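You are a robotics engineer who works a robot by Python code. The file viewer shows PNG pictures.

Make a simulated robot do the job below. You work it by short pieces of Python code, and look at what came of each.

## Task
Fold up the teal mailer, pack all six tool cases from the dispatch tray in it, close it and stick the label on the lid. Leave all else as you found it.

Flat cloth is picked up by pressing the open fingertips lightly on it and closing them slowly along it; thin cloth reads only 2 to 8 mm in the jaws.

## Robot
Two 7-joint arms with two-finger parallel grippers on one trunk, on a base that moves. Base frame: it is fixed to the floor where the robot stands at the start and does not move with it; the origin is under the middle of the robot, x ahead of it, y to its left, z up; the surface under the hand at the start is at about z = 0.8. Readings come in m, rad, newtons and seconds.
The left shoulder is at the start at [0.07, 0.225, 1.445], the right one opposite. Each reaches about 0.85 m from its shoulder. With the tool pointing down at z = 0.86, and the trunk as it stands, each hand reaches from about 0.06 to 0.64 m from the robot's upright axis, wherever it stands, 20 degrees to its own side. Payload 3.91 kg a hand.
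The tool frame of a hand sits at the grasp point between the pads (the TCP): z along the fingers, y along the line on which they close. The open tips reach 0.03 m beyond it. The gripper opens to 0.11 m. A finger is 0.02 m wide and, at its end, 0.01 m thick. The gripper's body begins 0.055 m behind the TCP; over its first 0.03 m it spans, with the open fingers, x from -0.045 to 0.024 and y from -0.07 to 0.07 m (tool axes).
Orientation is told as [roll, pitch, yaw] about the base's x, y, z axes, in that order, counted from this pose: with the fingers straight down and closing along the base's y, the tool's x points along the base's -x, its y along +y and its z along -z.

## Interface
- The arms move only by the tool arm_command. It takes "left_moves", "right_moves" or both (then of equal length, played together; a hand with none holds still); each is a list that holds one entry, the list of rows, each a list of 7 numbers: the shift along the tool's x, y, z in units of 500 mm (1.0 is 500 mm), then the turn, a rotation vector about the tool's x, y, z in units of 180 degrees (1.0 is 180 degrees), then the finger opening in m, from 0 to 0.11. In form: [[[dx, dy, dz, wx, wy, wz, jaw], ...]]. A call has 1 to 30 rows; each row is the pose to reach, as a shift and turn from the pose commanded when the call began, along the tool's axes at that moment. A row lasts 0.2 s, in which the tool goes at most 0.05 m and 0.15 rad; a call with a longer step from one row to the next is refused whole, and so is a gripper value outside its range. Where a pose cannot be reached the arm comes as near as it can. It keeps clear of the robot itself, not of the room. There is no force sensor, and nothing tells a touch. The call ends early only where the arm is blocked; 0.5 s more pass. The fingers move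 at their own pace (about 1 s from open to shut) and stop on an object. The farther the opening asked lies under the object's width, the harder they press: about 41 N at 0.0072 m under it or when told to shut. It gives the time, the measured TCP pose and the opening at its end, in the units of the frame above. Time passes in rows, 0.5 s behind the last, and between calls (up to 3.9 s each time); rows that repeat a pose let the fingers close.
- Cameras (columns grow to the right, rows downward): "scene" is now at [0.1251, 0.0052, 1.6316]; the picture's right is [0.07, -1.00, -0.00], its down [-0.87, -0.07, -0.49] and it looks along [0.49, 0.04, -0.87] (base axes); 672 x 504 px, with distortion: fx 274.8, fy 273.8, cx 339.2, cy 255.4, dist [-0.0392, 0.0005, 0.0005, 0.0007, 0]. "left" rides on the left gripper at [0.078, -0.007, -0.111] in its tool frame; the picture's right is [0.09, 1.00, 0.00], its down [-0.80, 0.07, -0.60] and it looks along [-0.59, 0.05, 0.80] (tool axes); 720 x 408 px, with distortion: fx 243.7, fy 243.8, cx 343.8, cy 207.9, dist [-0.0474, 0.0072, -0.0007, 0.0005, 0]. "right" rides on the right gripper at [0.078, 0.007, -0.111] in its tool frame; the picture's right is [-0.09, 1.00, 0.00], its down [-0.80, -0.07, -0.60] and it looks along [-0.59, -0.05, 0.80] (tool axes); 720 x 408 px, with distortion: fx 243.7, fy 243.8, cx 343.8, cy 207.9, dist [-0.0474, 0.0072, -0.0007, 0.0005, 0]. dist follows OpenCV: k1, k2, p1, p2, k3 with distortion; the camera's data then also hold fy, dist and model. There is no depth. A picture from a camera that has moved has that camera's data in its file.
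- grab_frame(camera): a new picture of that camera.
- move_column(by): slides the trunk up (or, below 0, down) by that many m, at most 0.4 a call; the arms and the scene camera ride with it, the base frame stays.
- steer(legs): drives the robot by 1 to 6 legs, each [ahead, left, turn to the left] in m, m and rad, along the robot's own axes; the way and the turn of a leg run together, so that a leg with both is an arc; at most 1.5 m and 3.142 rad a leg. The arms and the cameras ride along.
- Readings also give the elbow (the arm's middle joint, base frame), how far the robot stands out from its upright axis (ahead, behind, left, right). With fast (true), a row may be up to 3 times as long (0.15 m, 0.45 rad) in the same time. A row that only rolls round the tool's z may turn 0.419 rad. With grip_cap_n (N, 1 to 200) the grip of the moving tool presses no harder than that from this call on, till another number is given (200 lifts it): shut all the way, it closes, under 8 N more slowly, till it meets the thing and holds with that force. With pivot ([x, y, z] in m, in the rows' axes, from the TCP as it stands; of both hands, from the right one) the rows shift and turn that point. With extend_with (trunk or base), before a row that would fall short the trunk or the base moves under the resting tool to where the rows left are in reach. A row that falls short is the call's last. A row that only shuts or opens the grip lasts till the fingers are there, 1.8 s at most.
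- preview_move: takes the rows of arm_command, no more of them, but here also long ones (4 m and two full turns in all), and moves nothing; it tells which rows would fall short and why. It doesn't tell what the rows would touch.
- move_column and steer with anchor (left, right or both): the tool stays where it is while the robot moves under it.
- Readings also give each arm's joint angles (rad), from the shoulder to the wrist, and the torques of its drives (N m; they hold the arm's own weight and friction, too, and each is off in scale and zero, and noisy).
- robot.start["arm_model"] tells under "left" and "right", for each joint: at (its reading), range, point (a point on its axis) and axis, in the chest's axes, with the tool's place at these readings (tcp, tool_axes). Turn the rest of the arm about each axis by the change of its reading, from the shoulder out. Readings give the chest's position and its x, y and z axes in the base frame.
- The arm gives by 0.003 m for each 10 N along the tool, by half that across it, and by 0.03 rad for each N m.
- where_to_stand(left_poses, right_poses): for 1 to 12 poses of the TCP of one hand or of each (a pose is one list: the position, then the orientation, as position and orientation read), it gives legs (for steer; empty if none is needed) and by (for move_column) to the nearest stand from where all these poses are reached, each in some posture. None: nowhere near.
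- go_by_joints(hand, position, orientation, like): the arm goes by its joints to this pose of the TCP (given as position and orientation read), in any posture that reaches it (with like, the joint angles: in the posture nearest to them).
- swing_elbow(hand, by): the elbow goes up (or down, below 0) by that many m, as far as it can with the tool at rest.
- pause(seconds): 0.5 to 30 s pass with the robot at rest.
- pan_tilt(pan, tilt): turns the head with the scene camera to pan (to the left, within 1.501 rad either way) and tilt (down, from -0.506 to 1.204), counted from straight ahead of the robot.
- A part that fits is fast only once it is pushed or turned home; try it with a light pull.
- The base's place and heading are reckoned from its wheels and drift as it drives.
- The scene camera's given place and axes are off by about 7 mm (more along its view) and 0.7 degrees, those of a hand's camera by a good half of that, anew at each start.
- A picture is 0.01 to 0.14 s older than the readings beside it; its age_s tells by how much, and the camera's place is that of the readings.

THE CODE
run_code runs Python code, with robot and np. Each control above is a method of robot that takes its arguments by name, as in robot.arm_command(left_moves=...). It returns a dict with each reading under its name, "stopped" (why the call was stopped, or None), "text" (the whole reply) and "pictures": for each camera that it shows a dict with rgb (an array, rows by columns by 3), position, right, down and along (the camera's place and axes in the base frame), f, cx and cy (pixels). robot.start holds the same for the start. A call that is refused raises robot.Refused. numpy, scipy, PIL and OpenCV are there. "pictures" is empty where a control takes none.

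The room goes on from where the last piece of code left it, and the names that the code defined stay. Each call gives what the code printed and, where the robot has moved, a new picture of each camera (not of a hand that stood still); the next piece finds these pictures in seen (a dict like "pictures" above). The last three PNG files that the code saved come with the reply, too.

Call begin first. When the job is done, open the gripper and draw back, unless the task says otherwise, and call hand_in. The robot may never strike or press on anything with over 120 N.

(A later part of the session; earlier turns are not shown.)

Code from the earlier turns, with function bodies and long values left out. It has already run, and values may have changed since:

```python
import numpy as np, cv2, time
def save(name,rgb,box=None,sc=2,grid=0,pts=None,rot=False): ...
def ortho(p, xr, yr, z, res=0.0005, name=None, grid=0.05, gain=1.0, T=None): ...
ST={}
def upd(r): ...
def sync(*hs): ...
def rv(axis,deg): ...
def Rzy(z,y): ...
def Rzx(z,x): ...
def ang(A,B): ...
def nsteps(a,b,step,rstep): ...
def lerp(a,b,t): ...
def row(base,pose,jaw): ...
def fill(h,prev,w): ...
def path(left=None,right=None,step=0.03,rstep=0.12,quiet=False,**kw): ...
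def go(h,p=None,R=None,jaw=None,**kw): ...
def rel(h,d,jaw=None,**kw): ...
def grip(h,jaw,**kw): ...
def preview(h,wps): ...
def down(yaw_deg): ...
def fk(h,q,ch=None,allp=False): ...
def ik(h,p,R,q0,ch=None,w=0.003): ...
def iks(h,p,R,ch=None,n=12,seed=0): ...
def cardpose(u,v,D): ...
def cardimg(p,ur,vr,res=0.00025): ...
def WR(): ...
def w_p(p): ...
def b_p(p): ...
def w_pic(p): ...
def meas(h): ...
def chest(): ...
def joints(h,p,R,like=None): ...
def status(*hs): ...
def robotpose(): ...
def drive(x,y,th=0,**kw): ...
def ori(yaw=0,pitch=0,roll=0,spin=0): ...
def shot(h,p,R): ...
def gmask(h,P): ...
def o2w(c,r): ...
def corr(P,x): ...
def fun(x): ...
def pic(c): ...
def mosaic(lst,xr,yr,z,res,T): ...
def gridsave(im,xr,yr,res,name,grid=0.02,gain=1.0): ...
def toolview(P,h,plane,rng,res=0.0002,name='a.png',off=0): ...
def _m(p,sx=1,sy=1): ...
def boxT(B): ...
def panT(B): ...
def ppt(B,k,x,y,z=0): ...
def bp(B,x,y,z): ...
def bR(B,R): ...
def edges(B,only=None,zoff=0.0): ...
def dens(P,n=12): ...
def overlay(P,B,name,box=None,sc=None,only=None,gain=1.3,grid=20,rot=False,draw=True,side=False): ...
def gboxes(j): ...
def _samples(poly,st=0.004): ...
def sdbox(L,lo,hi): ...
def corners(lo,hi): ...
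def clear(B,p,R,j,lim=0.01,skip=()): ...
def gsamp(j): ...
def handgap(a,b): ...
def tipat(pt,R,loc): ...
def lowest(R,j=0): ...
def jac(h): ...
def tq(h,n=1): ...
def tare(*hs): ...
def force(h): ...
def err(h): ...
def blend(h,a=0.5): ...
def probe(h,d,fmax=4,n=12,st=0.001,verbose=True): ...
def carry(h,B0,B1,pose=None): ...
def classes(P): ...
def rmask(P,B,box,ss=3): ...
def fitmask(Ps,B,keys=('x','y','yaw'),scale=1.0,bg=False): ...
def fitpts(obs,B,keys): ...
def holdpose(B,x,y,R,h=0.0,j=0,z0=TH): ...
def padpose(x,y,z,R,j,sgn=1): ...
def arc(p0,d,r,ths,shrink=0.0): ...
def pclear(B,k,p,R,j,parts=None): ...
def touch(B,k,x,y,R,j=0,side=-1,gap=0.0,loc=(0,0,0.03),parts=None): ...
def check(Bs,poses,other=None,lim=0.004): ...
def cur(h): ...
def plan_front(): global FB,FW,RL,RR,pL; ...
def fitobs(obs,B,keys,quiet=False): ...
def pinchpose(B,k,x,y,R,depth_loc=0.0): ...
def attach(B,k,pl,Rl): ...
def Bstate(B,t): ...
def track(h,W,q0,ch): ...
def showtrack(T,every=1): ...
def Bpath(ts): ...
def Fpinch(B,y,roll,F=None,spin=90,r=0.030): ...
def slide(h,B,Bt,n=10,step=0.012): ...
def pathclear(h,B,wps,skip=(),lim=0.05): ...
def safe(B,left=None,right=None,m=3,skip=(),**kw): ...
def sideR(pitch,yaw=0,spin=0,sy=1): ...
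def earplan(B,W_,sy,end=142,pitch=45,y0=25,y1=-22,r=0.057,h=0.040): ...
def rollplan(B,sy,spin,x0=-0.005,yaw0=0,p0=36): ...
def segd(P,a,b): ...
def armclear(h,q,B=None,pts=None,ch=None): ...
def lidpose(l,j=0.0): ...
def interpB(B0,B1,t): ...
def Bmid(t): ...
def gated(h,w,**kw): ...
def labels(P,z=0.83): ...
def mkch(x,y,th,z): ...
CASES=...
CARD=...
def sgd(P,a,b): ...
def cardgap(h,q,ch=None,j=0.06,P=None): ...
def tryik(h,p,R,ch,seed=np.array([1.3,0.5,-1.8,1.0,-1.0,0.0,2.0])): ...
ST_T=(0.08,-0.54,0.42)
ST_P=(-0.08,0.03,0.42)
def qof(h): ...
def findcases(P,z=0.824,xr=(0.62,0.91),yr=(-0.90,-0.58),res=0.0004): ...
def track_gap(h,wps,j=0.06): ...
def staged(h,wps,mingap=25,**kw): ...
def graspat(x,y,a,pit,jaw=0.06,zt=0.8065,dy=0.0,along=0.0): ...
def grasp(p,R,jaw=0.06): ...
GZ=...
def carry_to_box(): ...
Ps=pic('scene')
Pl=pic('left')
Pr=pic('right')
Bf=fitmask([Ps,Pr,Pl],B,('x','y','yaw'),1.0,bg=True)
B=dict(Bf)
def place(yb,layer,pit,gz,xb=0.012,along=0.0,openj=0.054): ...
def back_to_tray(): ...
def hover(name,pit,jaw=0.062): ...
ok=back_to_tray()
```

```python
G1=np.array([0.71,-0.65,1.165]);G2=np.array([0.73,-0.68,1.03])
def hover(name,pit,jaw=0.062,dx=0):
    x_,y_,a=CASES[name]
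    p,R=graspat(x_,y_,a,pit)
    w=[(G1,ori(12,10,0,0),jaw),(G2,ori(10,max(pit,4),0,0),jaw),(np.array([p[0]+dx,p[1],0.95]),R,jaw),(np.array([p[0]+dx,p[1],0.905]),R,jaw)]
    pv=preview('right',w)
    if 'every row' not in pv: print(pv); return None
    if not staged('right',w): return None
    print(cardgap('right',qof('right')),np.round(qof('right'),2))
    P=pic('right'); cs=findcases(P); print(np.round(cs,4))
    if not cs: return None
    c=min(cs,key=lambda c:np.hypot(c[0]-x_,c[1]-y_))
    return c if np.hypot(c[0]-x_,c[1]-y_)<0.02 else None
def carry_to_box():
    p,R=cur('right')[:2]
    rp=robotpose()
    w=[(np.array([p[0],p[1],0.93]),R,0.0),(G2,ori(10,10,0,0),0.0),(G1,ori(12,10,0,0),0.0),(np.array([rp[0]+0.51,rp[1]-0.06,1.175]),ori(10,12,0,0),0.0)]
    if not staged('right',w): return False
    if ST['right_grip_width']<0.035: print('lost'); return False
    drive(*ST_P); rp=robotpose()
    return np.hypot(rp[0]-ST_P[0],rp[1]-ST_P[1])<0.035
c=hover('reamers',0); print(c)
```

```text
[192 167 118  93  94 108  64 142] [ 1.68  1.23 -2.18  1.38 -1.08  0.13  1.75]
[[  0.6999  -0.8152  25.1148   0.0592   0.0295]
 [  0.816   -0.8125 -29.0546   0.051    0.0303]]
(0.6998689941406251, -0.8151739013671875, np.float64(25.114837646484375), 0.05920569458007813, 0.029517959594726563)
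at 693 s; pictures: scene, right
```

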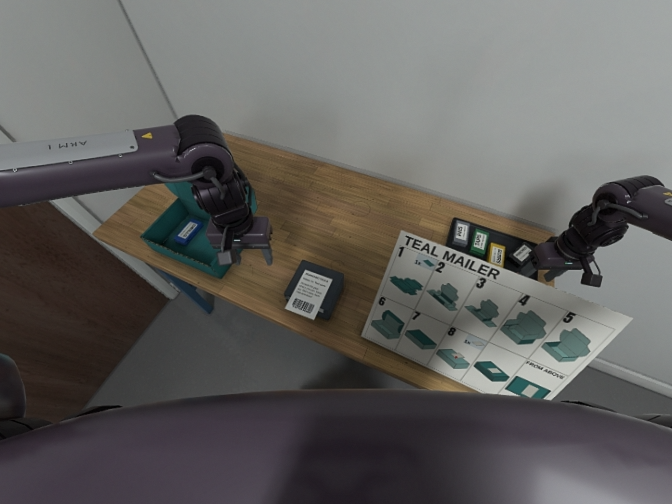

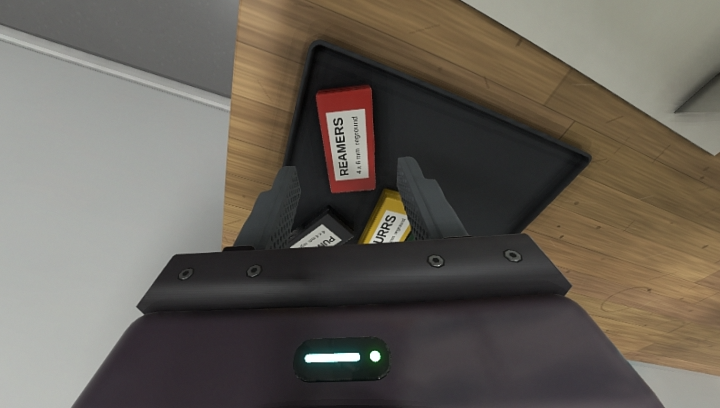

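```python
def refit():
    global B
    Ps=pic('scene');Pl=pic('left');Pr=pic('right')
    Bf=fitmask([Ps,Pr,Pl],B,('x','y','yaw'),1.0,bg=True)
    overlay(Pr,Bf,'a.png',box=(300,0,620,240))
    ok=np.hypot(Bf['x']-B['x'],Bf['y']-B['y'])<0.015 and abs(Bf['yaw']-B['yaw'])<2
    if ok: B=dict(Bf)
    return ok
p,R=graspat(c[0],c[1],c[2],0)
ok=grasp(p,R,0.054); print(ok)
if ok:
    GZ=meas('right')[0][2]
    ok=carry_to_box()
if ok: ok=refit()
if ok: ok=place(-0.062,0,0,GZ)
print(ok); status()
```

```text
down True [-0.0024 -0.0012  0.001 ] [-0.2  2.1 -0.9]
jaw 0.0414
True
None [-0.0792  0.0188  0.441 ] [0.499, 0.265, 0.495, 0.538]
fit {'x': 0.4722, 'y': 0.0843, 'yaw': 1.3753} 14748
clear {} {'base': ('tip+', 3.4), 'table': ('tip+', 6.4)}
[148, 52, 33] [ 1.6   0.52 -2.35  1.38 -0.81  0.15  2.9 ]
  z 0.0038 1.2
  z 0.0014 1.2
  z 0.0007 4.8
jaw 0.0544
True
l p [0.2475 0.3769 0.9963] z [ 0.  0. -1.] x [-0.91 -0.42 -0.  ] jaw 0.0603 err [-0.4 -0.3  0.2] [0. 0. 0.] q [ 1.72  0.77 -1.92  1.89 -1.3   0.02  2.66]
r p [0.49   0.0233 0.9293] z [ 0.  0. -1.] x [-1.   -0.02 -0.  ] jaw 0.0544 err [ 1.6 -2.3 -0.7] [ 0.2 -0.1  0.1] q [ 1.59  0.71 -1.98  1.51 -1.17  0.04  2.78]
at 720 s; pictures: scene, right, left, a.png
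```

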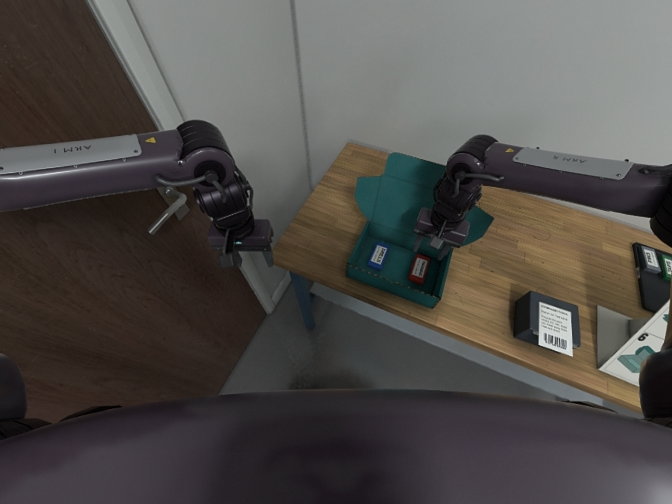

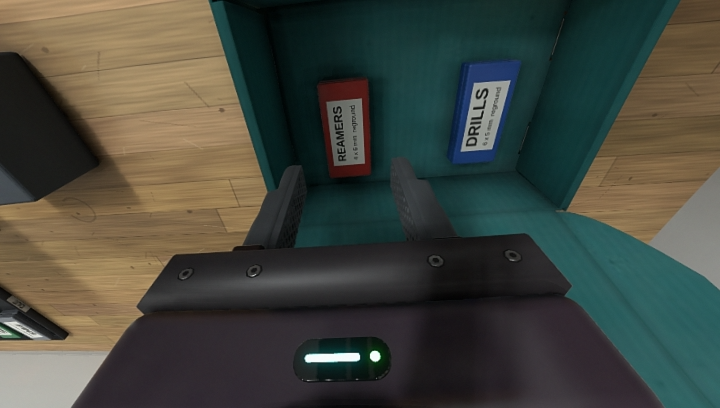

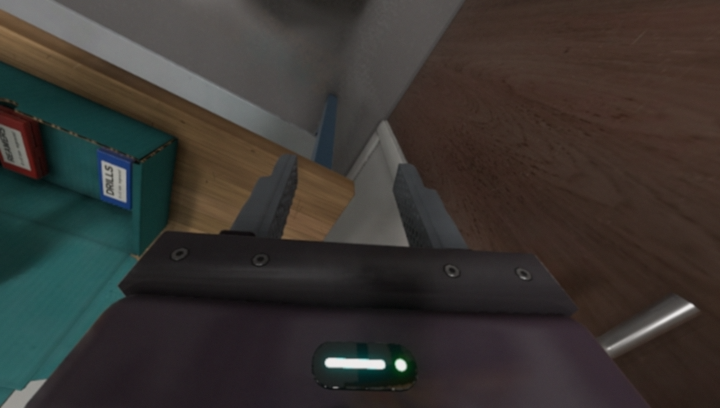

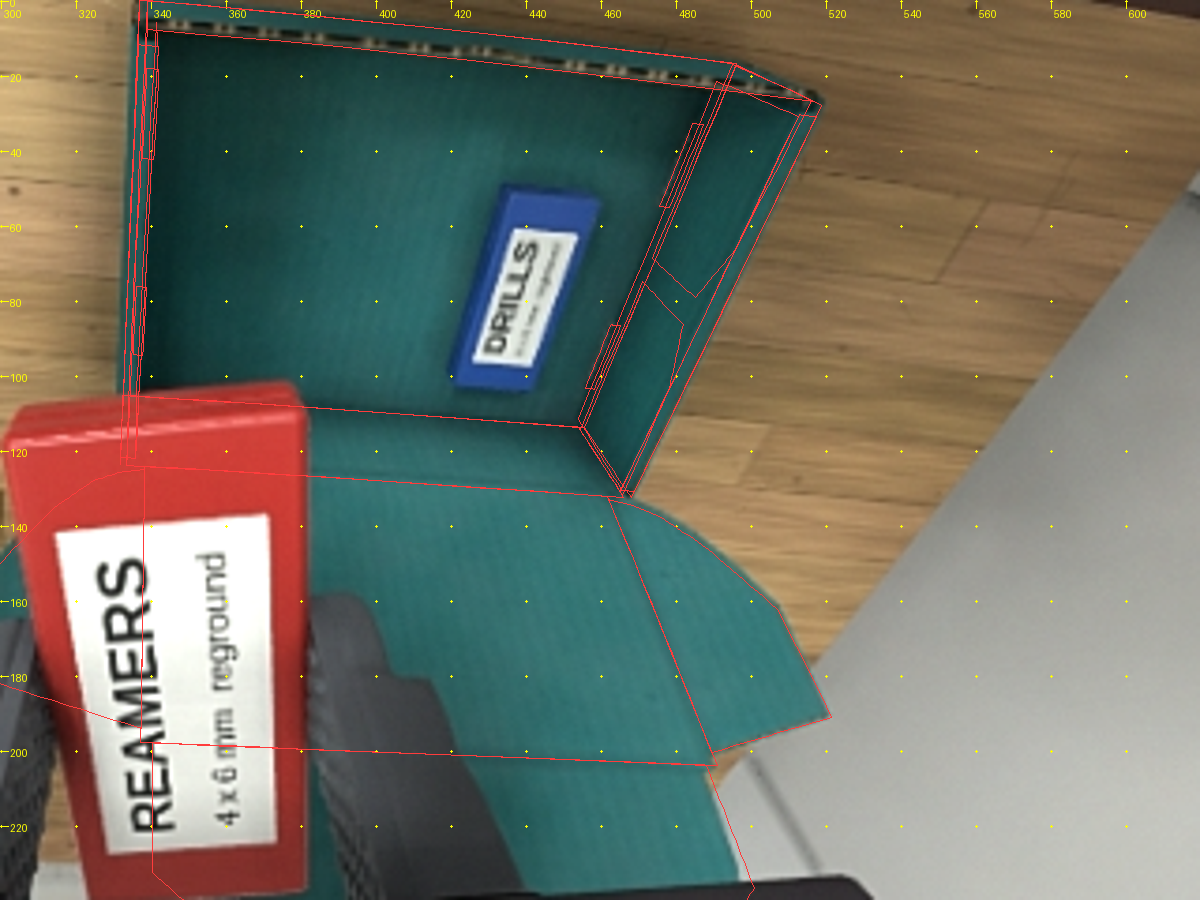

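```python
P=pic('right'); cs=findcases(P,0.8235,(0.39,0.57),(-0.05,0.22)); print(np.round(cs,4))
def tobox(x,y):
    a=np.radians(B['yaw']); d=np.array([x-B['x'],y-B['y']]); return np.round([d[0]*np.cos(a)+d[1]*np.sin(a),-d[0]*np.sin(a)+d[1]*np.cos(a)],4)
print([tobox(c[0],c[1]) for c in cs])
ok=back_to_tray(); print(ok)
if ok: c=hover('punches',15,dx=-0.01); print(c)
```

```text
[[0.4823 0.1441 1.3479 0.0594 0.0298]
 [0.49   0.0235 1.1458 0.0589 0.0289]]
[array([0.0115, 0.0595]), array([ 0.0163, -0.0612])]
None [ 0.0473 -0.5299  0.428 ] [0.499, 0.265, 0.493, 0.55]
None [ 0.0817 -0.5371  0.431 ] [0.501, 0.265, 0.492, 0.551]
True
[165 140 127 149 156 190 148 227] [ 1.51  1.03 -2.04  1.07 -0.95 -0.01  2.6 ]
[[  0.7874  -0.7352   2.3215   0.0591   0.0294]
 [  0.822   -0.6806   0.       0.0592   0.03  ]
 [  0.831   -0.8066 -28.1786   0.0602   0.0303]]
(0.8309847412109376, -0.806641845703125, np.float64(-28.178592681884773), 0.060167297363281254, 0.03034809265136719)
at 737 s; pictures: scene, right, left
```

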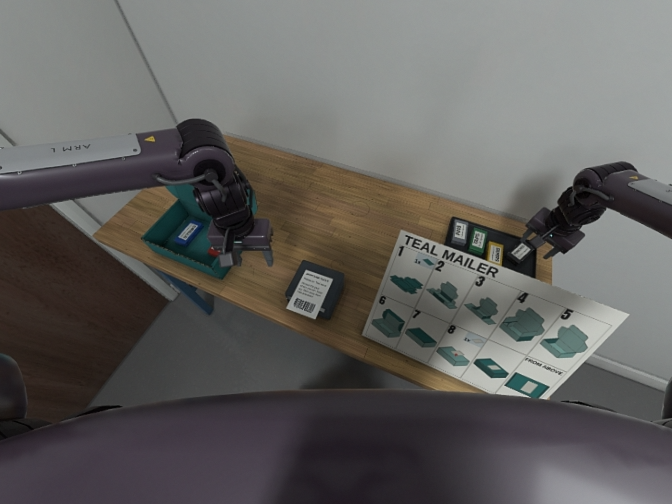

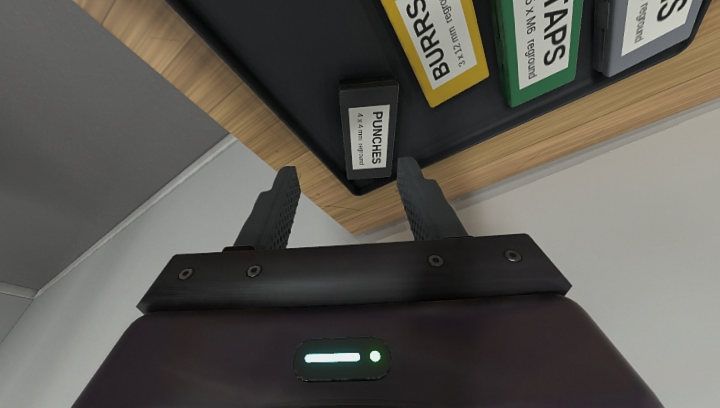

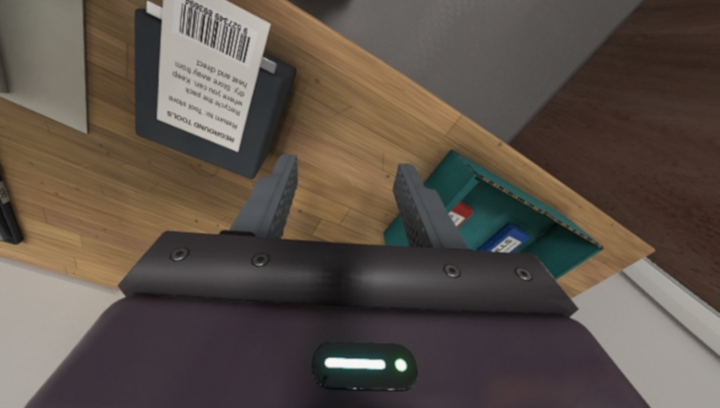

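```python
def shiftmap(name,c):
    global CARD,G1,G2,ST_T
    d=np.array([c[0]-CASES[name][0],c[1]-CASES[name][1]]); da=c[2]-CASES[name][2]
    for k,v in list(CASES.items()): CASES[k]=(v[0]+d[0],v[1]+d[1],v[2]+0.5*da)
    d3=np.array([d[0],d[1],0]); CARD=CARD+d3; G1=G1+d3; G2=G2+d3; ST_T=(ST_T[0]+d[0],ST_T[1]+d[1],ST_T[2])
    print('shift',np.round(d,4),round(da,1))
shiftmap('punches',c)
AL=-0.006
p,R=graspat(c[0],c[1],c[2],15,along=AL)
ok=staged('right',[(np.array([p[0],p[1],0.89]),R,0.054)]) and grasp(p,R,0.054); print(ok)
if ok:
    GZ=meas('right')[0][2]
    ok=carry_to_box()
if ok: ok=refit()
print(ok); status()
P=pic('right'); cs=findcases(P,0.8235,(0.39,0.57),(-0.05,0.22)); print(np.round(cs,4)); print([tobox(c[0],c[1]) for c in cs])
```

```text
shift [0.009  0.0102] -0.2
down True [-0.0032  0.0022  0.0025] [ 0.7  1.3 -1.6]
jaw 0.0414
True
None [-0.072   0.0175  0.422 ] [0.499, 0.265, 0.494, 0.544]
fit {'x': 0.4704, 'y': 0.0888, 'yaw': 2.1752} 12897
True
l p [0.262  0.3697 0.9945] z [ 0.  0. -1.] x [-0.91 -0.41 -0.  ] jaw 0.0603 err [0. 0. 0.] [0. 0. 0.] q [ 1.73  0.77 -1.91  1.89 -1.31  0.03  2.67]
r p [ 0.434  -0.0467  1.1775] z [ 0.21  0.04 -0.98] x [-0.96 -0.16 -0.21] jaw 0.0414 err [0. 0. 0.] [0. 0. 0.] q [ 2.49  1.   -2.17  2.15 -1.43  0.29  2.88]
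[[0.4814 0.1496 1.8476 0.0598 0.0298]
 [0.4906 0.0288 1.7098 0.0598 0.0292]]
[array([0.0133, 0.0603]), array([ 0.018 , -0.0607])]
at 755 s; pictures: scene, right, left, a.png
```

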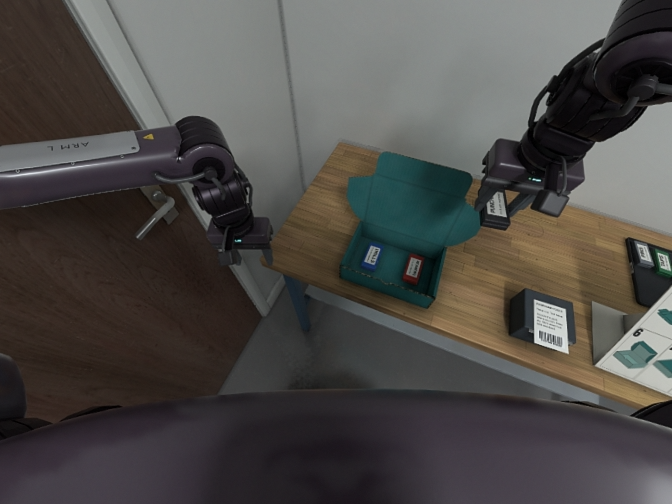

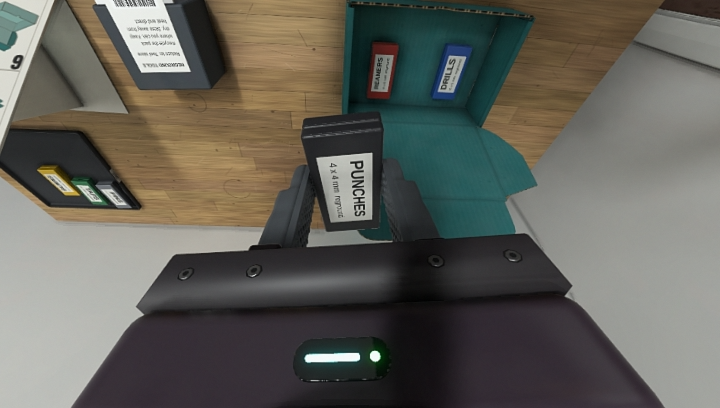

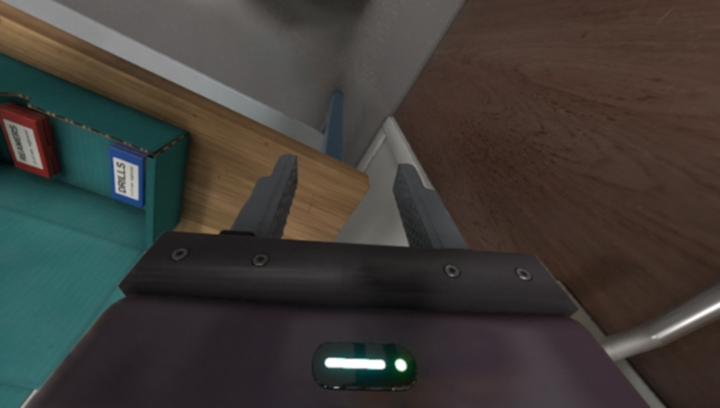

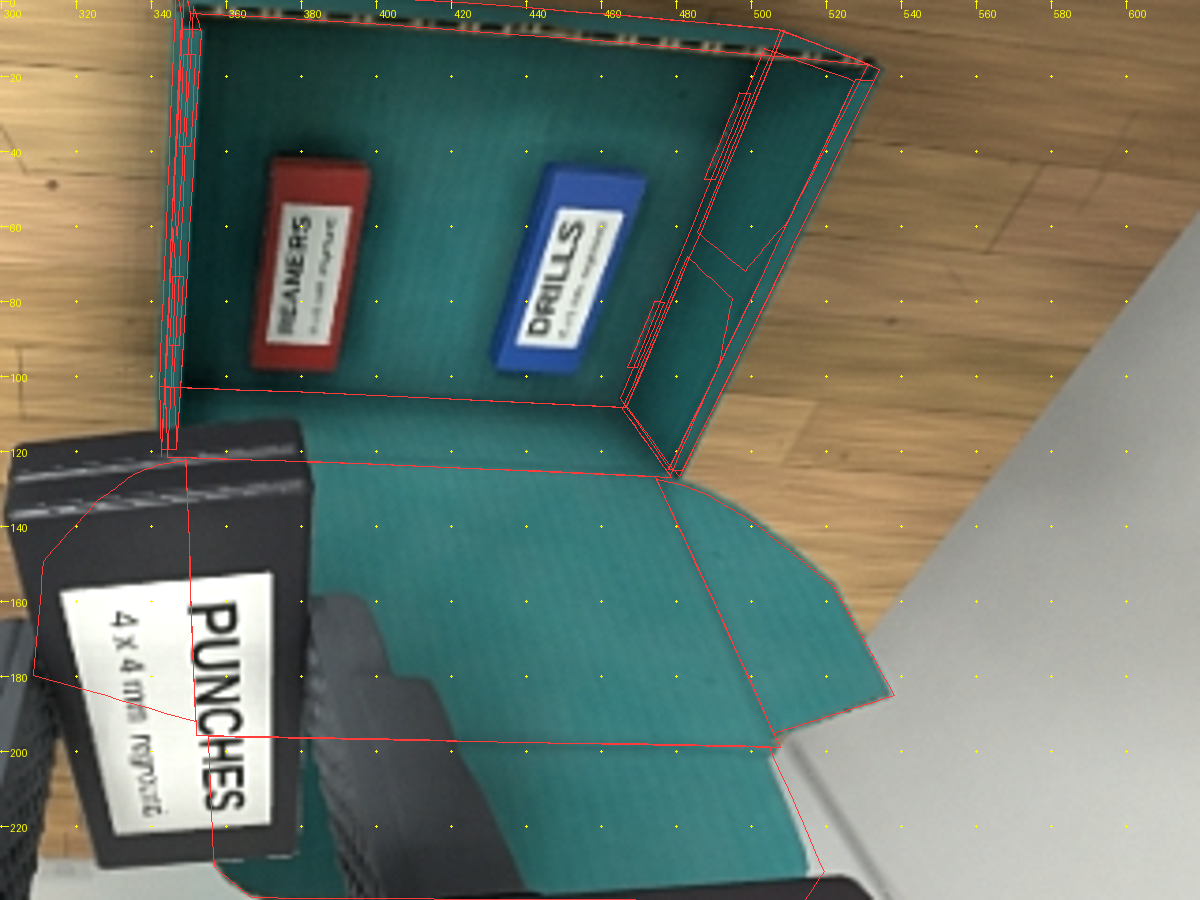

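```python
ok=place(-0.0003,0,15,GZ,xb=0.014,along=AL-0.002,openj=0.050); print(ok); status()
P=pic('right'); save('a.png',P,box=(160,0,560,240),sc=3)
cs=findcases(P,0.8235,(0.39,0.57),(-0.05,0.22)); print([tobox(c[0],c[1]) for c in cs])
if ok: ok=back_to_tray()
if ok: c=hover('burrs',12,dx=-0.015); print(c)
```

```text
clear {} {'base': ('tip-', 4.9), 'table': ('tip+', 7.8)}
[167, 109, 93] [ 1.29  0.51 -1.86  1.43 -1.04 -0.43  2.85]
NOT RUN right hand would fall short: row 1 (row 1: joint 5, 7 at its end (1 is at the shoulder); short by 0.068 m and 0.035 rad; another posture of the arm reaches the last pose; with extend_with the robot looks for a place from which the rows are in reach)
False
l p [0.262  0.3697 0.9945] z [ 0.  0. -1.] x [-0.91 -0.41 -0.  ] jaw 0.0603 err [0. 0. 0.] [0. 0. 0.] q [ 1.73  0.77 -1.91  1.89 -1.31  0.03  2.67]
r p [ 0.434  -0.0467  1.1775] z [ 0.21  0.04 -0.98] x [-0.96 -0.16 -0.21] jaw 0.0414 err [0. 0. 0.] [0. 0. 0.] q [ 2.49  1.   -2.17  2.15 -1.43  0.29  2.88]
[array([0.0133, 0.0604]), array([ 0.0181, -0.0607])]
at 755 s; pictures: scene, a.png
```

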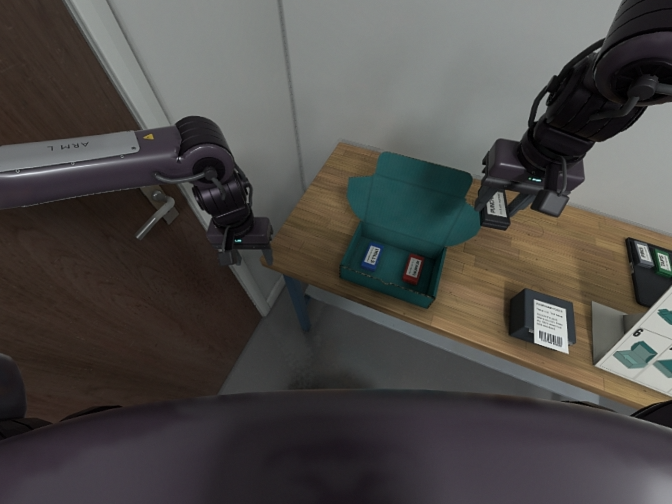

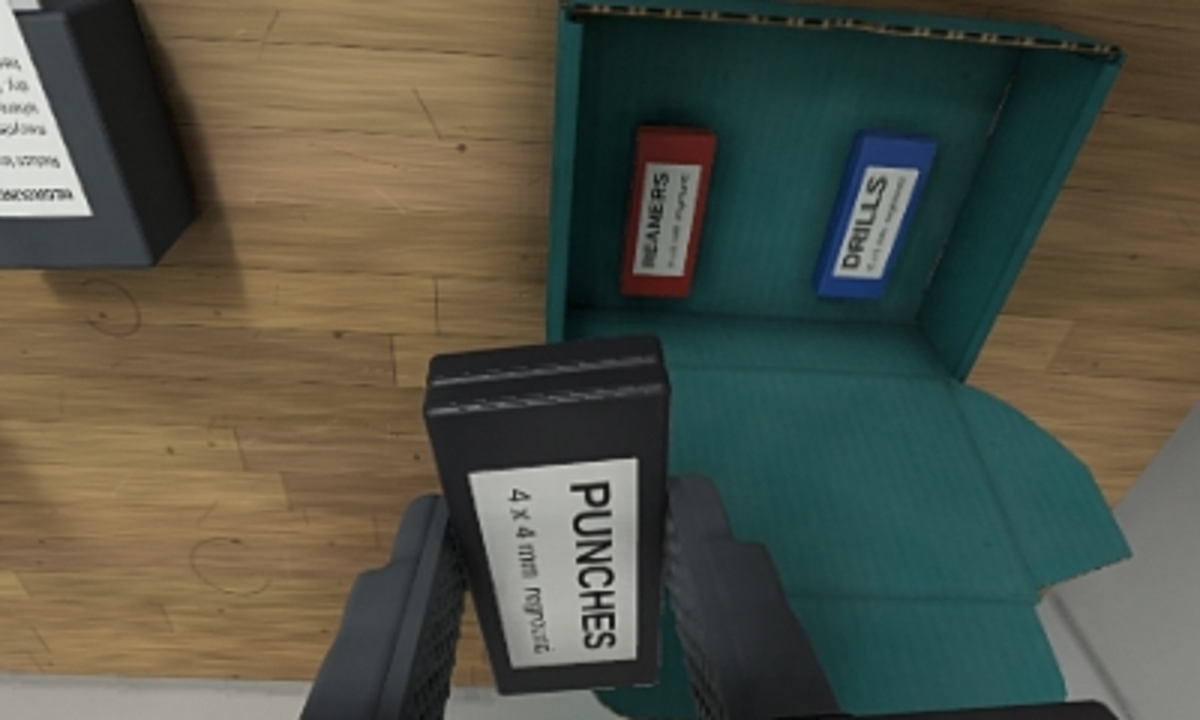

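```python
ST_P=(-0.115,0.035,0.40)
drive(*ST_P); ok=refit()
def place(yb,layer,pit,gz,xb=0.012,along=0.0,openj=0.054):
    R=ori(B['yaw'],pit,0,0)
    c=bp(B,xb+along-0.023*np.sin(np.radians(pit)),yb,0.0)
    zf=gz-0.001+layer*0.0205
    pa=np.array([c[0],c[1],0.945]); pf=np.array([c[0],c[1],zf])
    print('clear',clear(B,pa,R,0.042,0.02),clear(B,pf,R,openj,0.012))
    for dy,dx in ((12,-0.02),(22,-0.02),(22,0.0),(30,0.0)):
        w=[(np.array([c[0]+dx,c[1]-0.04,1.04]),ori(B['yaw']+dy,max(pit,8),0,0),0.0),(pa,R,0.0)]
        pv=preview('right',w+[(pf,R,0.0)])
        if 'every row' in pv: break
        print(pv)
    else: return False
    T=track('right',w+[(pf,R,0)],qof('right'),None); print([armclear('right',t[0],B) for t in T],np.round(T[-1][0],2))
    if not gated('right',w): return False
    if not gated('right',[(pf+[0,0,0.030],R,0.0)],step=0.015): return False
    e=meas('right')[0]-cur('right')[0]; e[2]=0; pf=pf-np.clip(e,-0.003,0.003)
    if not gated('right',[(pf+[0,0,0.012],R,0.0)],step=0.008): return False
    tare('right')
    for dz in (0.004,0.001,-0.001,-0.003,-0.005):
        if not path(right=[(pf+[0,0,dz],R,0.0)],step=0.004,quiet=True): return False
        f=force('right')[2]; print('  z',round(meas('right')[0][2]-zf,4),round(f,1))
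        if f>4.5: break
    p=cur('right')[0]; p=np.array([p[0],p[1],meas('right')[0][2]])
    path(right=[(p,R,0.0),(p,R,openj),(p,R,openj),(p,R,openj)],quiet=True)
    print('jaw',ST['right_grip_width'])
    return path(right=[(np.array([p[0],p[1],0.93]),R,openj)],step=0.015,quiet=True)
def back_to_tray():
    p,R=cur('right')[:2]; rp=robotpose()
    w=[(np.array([p[0]-0.01,p[1]-0.04,1.04]),ori(20,12,0,0),0.06),(np.array([rp[0]+0.52,rp[1]-0.06,1.175]),ori(16,12,0,0),0.06)]
    if not gated('right',w): return False
    drive(ST_T[0]-0.03,ST_T[1],ST_T[2]); rp=robotpose()
    if np.hypot(rp[0]-ST_T[0],rp[1]-ST_T[1])>0.015 or abs(rp[2]-ST_T[2])>0.04: drive(*ST_T)
    rp=robotpose()
    return np.hypot(rp[0]-ST_T[0],rp[1]-ST_T[1])<0.025
if ok: ok=place(-0.0003,0,15,GZ,xb=0.014,along=AL-0.002,openj=0.050); print(ok); status()
P=pic('right'); save('a.png',P,box=(160,0,560,240),sc=3)
cs=findcases(P,0.8235,(0.39,0.57),(-0.05,0.22)); print([tobox(c[0],c[1]) for c in cs])
```

```text
None [-0.1143  0.0313  0.405 ] [0.5, 0.265, 0.493, 0.545]
fit {'x': 0.4698, 'y': 0.0892, 'yaw': 2.0112} 13904
clear {} {'base': ('tip+', 4.9), 'table': ('tip+', 7.8)}
[165, 109, 93] [ 1.49  0.4  -2.19  1.33 -0.86 -0.18  2.92]
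  z 0.0056 -2.8
  z 0.0012 -0.5
  z 0.0012 0.3
  z -0.0009 1.7
  z -0.001 5.8
jaw 0.0505
True
l p [0.2263 0.3791 0.9951] z [ 0.  0. -1.] x [-0.92 -0.39 -0.  ] jaw 0.0603 err [-1.5  2.5  0.2] [-0.2 -0.  -0. ] q [ 1.73  0.77 -1.92  1.89 -1.31  0.02  2.67]
r p [0.4693 0.0861 0.9295] z [ 0.26  0.01 -0.97] x [-0.96 -0.03 -0.26] jaw 0.0505 err [ 0.4 -0.4 -0.5] [-0.1 -0.1 -0.1] q [ 1.51  0.58 -1.86  1.52 -1.17 -0.3   2.86]
[array([0.0112, 0.0598]), array([ 0.0093, -0.0037]), array([ 0.0161, -0.0611])]
at 770 s; pictures: scene, right, left, a.png
```

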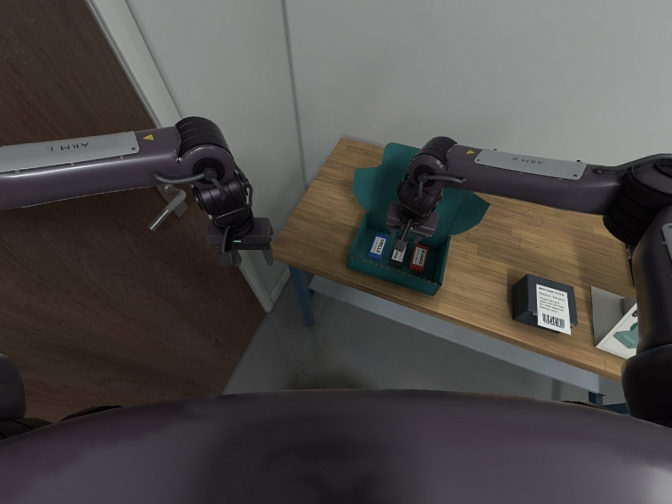

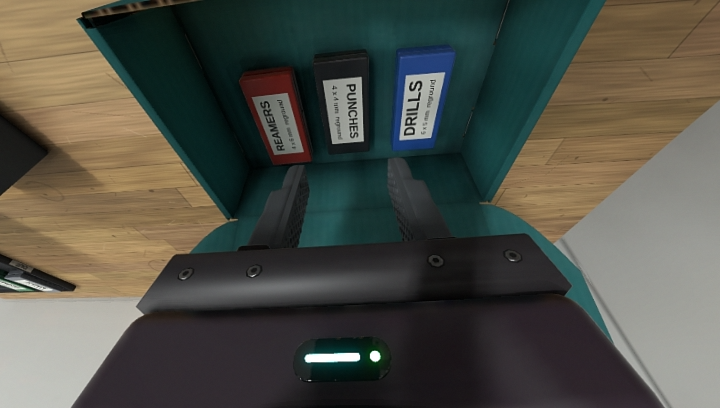

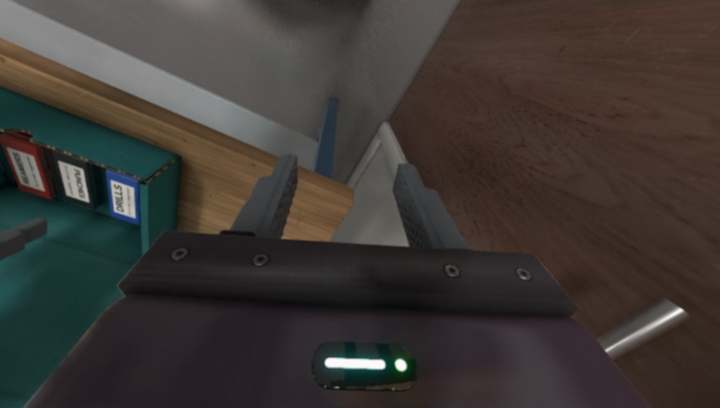

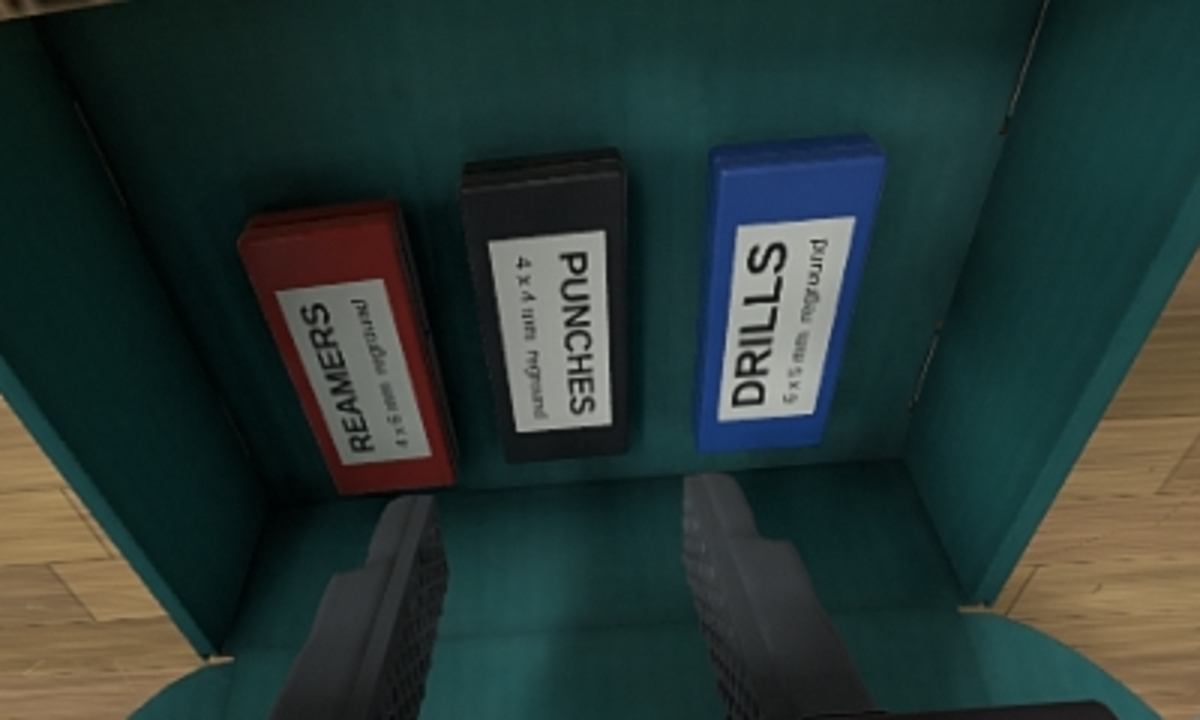

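```python
SL_=[tobox(c[0],c[1]) for c in cs]
ok=back_to_tray()
if ok: c=hover('burrs',12,dx=-0.02); print(c)
if c is not None: shiftmap('burrs',c)
```

```text
None [ 0.0582 -0.5104  0.403 ] [0.499, 0.265, 0.493, 0.541]
None [ 0.0809 -0.5294  0.4   ] [0.501, 0.265, 0.491, 0.543]
[184 159 118 103 108 157  91 178] [ 1.62  1.03 -2.14  1.32 -0.9   0.01  2.29]
[[ 0.7938 -0.7242  3.1798  0.0586  0.029 ]
 [ 0.8372 -0.6096  5.3558  0.062   0.035 ]]
(0.7938203125000001, -0.7241655395507812, np.float64(3.179832458496098), 0.05864290161132813, 0.028977532958984375)
shift [0.0048 0.0112] 2.1
at 787 s; pictures: scene, right, left
```

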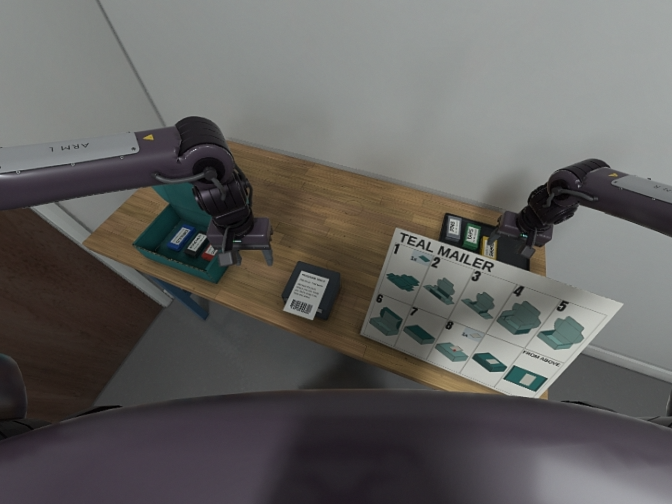

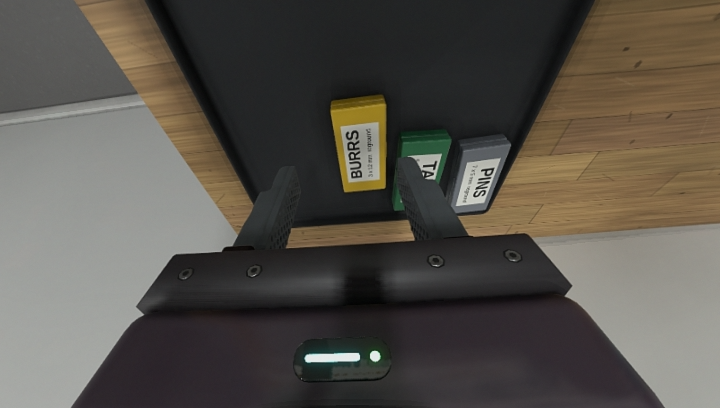

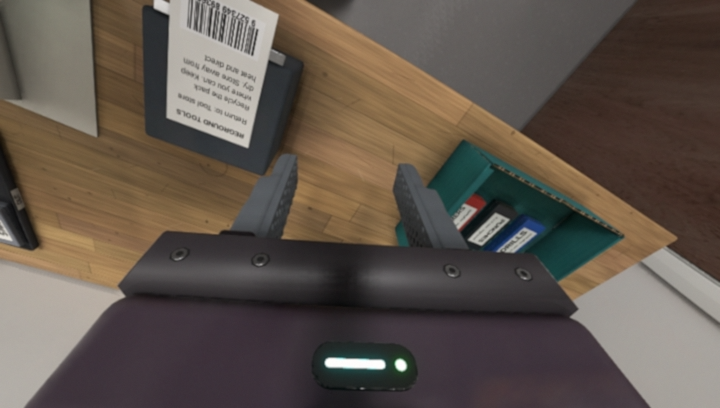

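```python
p,R=graspat(c[0],c[1],c[2],12,along=-0.028)
ok=staged('right',[(np.array([p[0],p[1],0.89]),R,0.056)]) and grasp(p,R,0.056); print(ok)
if ok:
    p=cur('right')[0]; d=-R[:,1]*0.025
    ok=staged('right',[(p+[0,0,0.004],R,0.0),(p+d+[0,0,0.004],R,0.0),(p+d,R,0.0)],step=0.008)
    path(right=[(p+d,R,0.056)]*3,quiet=True)
    ok=ok and staged('right',[(p+d+[0,0,0.06],R,0.062)],step=0.015)
    P=pic('right'); cs=findcases(P); print(np.round(cs,4))
    c2=min(cs,key=lambda e:np.hypot(e[0]-c[0]-d[0],e[1]-c[1]-d[1])); print(c2)
    ok=ok and np.hypot(c2[0]-c[0]-d[0],c2[1]-c[1]-d[1])<0.01
    save('b.png',P,box=(160,0,560,240),sc=3)
if ok:
    p,R=graspat(c2[0],c2[1],c2[2],12)
    ok=staged('right',[(np.array([p[0],p[1],0.89]),R,0.056)]) and grasp(p,R,0.056); print(ok)
if ok:
    GZ=meas('right')[0][2]
    ok=carry_to_box()
if ok: ok=refit()
print(ok); status()
P=pic('right'); cs=findcases(P,0.8235,(0.39,0.57),(-0.05,0.24)); print([tobox(c[0],c[1]) for c in cs])
```

```text
down True [-0.0028  0.0005  0.0026] [-0.   1.2 -1.1]
jaw 0.0412
True
[[ 0.7943 -0.7473  2.2457  0.0586  0.029 ]
 [ 0.8372 -0.6114  6.009   0.0621  0.0318]]
(0.794342578125, -0.7473355834960937, np.float64(2.245742797851568), 0.0585902587890625, 0.029012994384765626)
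down True [-0.001   0.0002  0.0017] [ 0.9  1.5 -2.5]
jaw 0.041
True
None [-0.1107  0.0321  0.413 ] [0.499, 0.265, 0.495, 0.534]
fit {'x': 0.4707, 'y': 0.0967, 'yaw': 3.0517} 19151
True
l p [0.2237 0.3811 0.9942] z [ 0.  0. -1.] x [-0.92 -0.39 -0.  ] jaw 0.0603 err [0. 0. 0.] [0. 0. 0.] q [ 1.72  0.77 -1.9   1.89 -1.32  0.02  2.66]
r p [ 0.3916 -0.0222  1.1754] z [ 0.21  0.04 -0.98] x [-0.96 -0.18 -0.21] jaw 0.041 err [0. 0. 0.] [0. 0. 0.] q [ 2.51  0.94 -2.2   2.14 -1.39  0.31  2.89]
[array([0.0128, 0.06  ]), array([ 0.0106, -0.0039])]
at 812 s; pictures: scene, right, left, b.png, a.png
```

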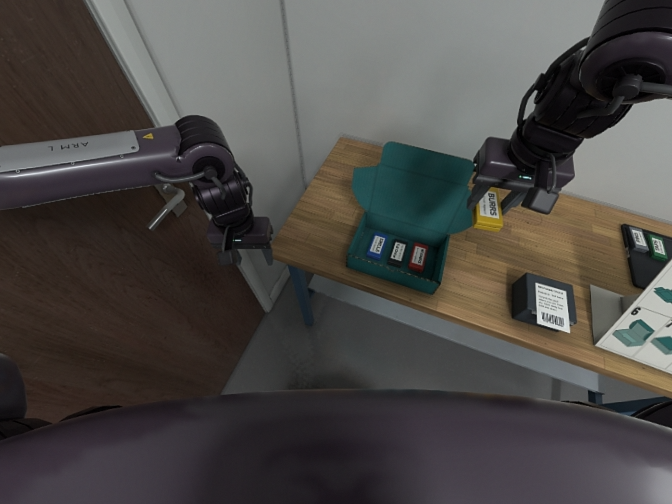

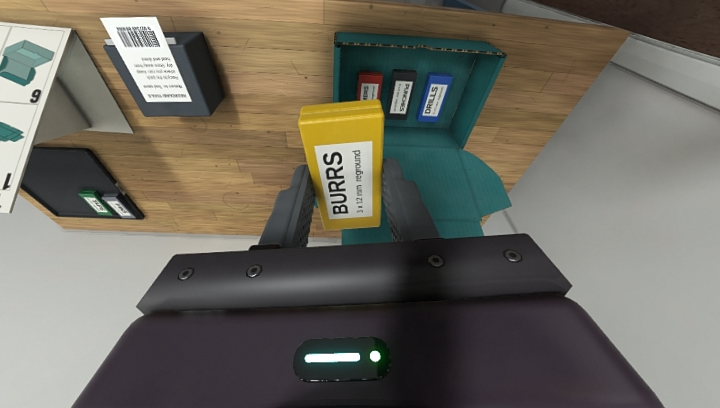

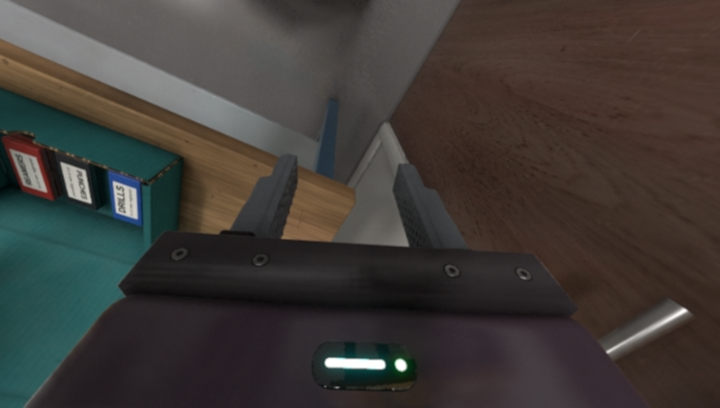

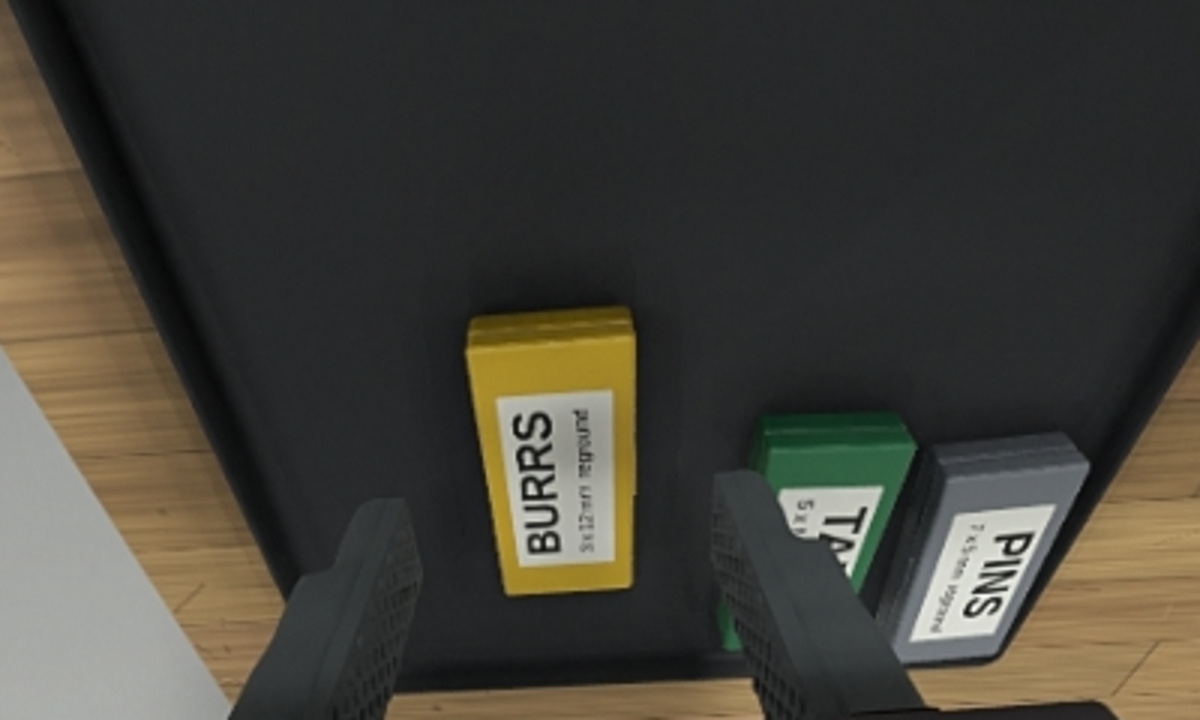

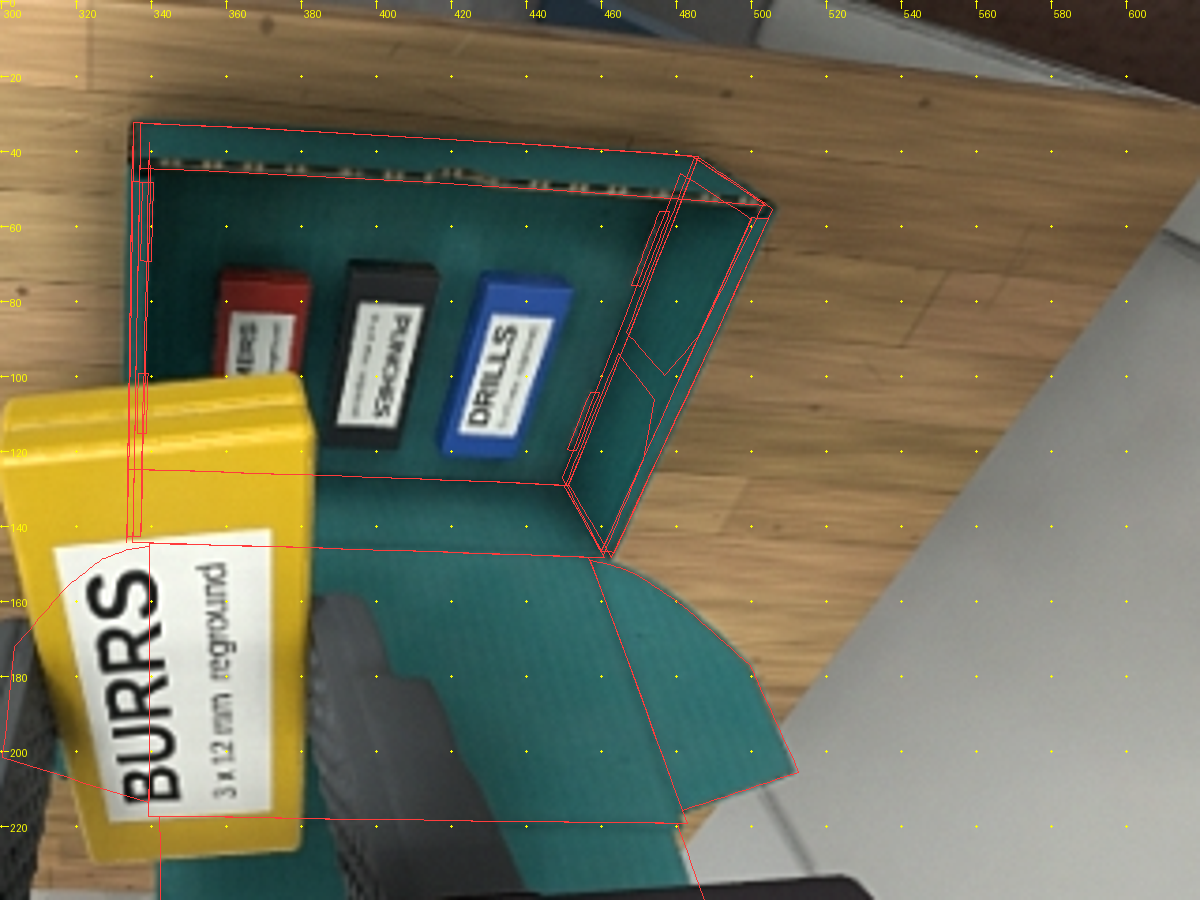

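```python
ok=place(-0.002,1,12,GZ,xb=0.012,along=0.0,openj=0.052); print(ok)
P=pic('right'); save('a.png',P,box=(160,0,560,240),sc=3)
if ok: ok=back_to_tray()
c=None
if ok: c=hover('taps',14,jaw=0.08,dx=-0.025); print(c)
if c is not None: shiftmap('taps',c)
P=pic('right'); save('b.png',P,box=(160,0,560,240),sc=3)
```

```text
clear {} {}
[154, 93, 80] [ 1.59  0.37 -2.28  1.32 -0.84 -0.03  2.95]
  z 0.0034 1.1
  z 0.0012 0.4
  z -0.001 1.8
  z -0.0028 1.8
  z -0.0041 4.0
jaw 0.0522
True
None [ 0.0545 -0.5206  0.403 ] [0.499, 0.265, 0.492, 0.545]
None [ 0.0958 -0.5222  0.395 ] [0.501, 0.265, 0.493, 0.544]
[175 150 126 122 128 183 115 202] [ 1.58  0.87 -2.12  1.23 -0.89 -0.    2.41]
[[ 0.835  -0.6624  0.      0.0604  0.0304]
 [ 0.8417 -0.6017  6.5198  0.0575  0.0354]]
(0.8350000000000001, -0.6624, np.float64(3.508354649267438e-15), 0.0604, 0.0304)
shift [0.0062 0.0083] 1.1
at 840 s; pictures: scene, right, left, a.png, b.png
```

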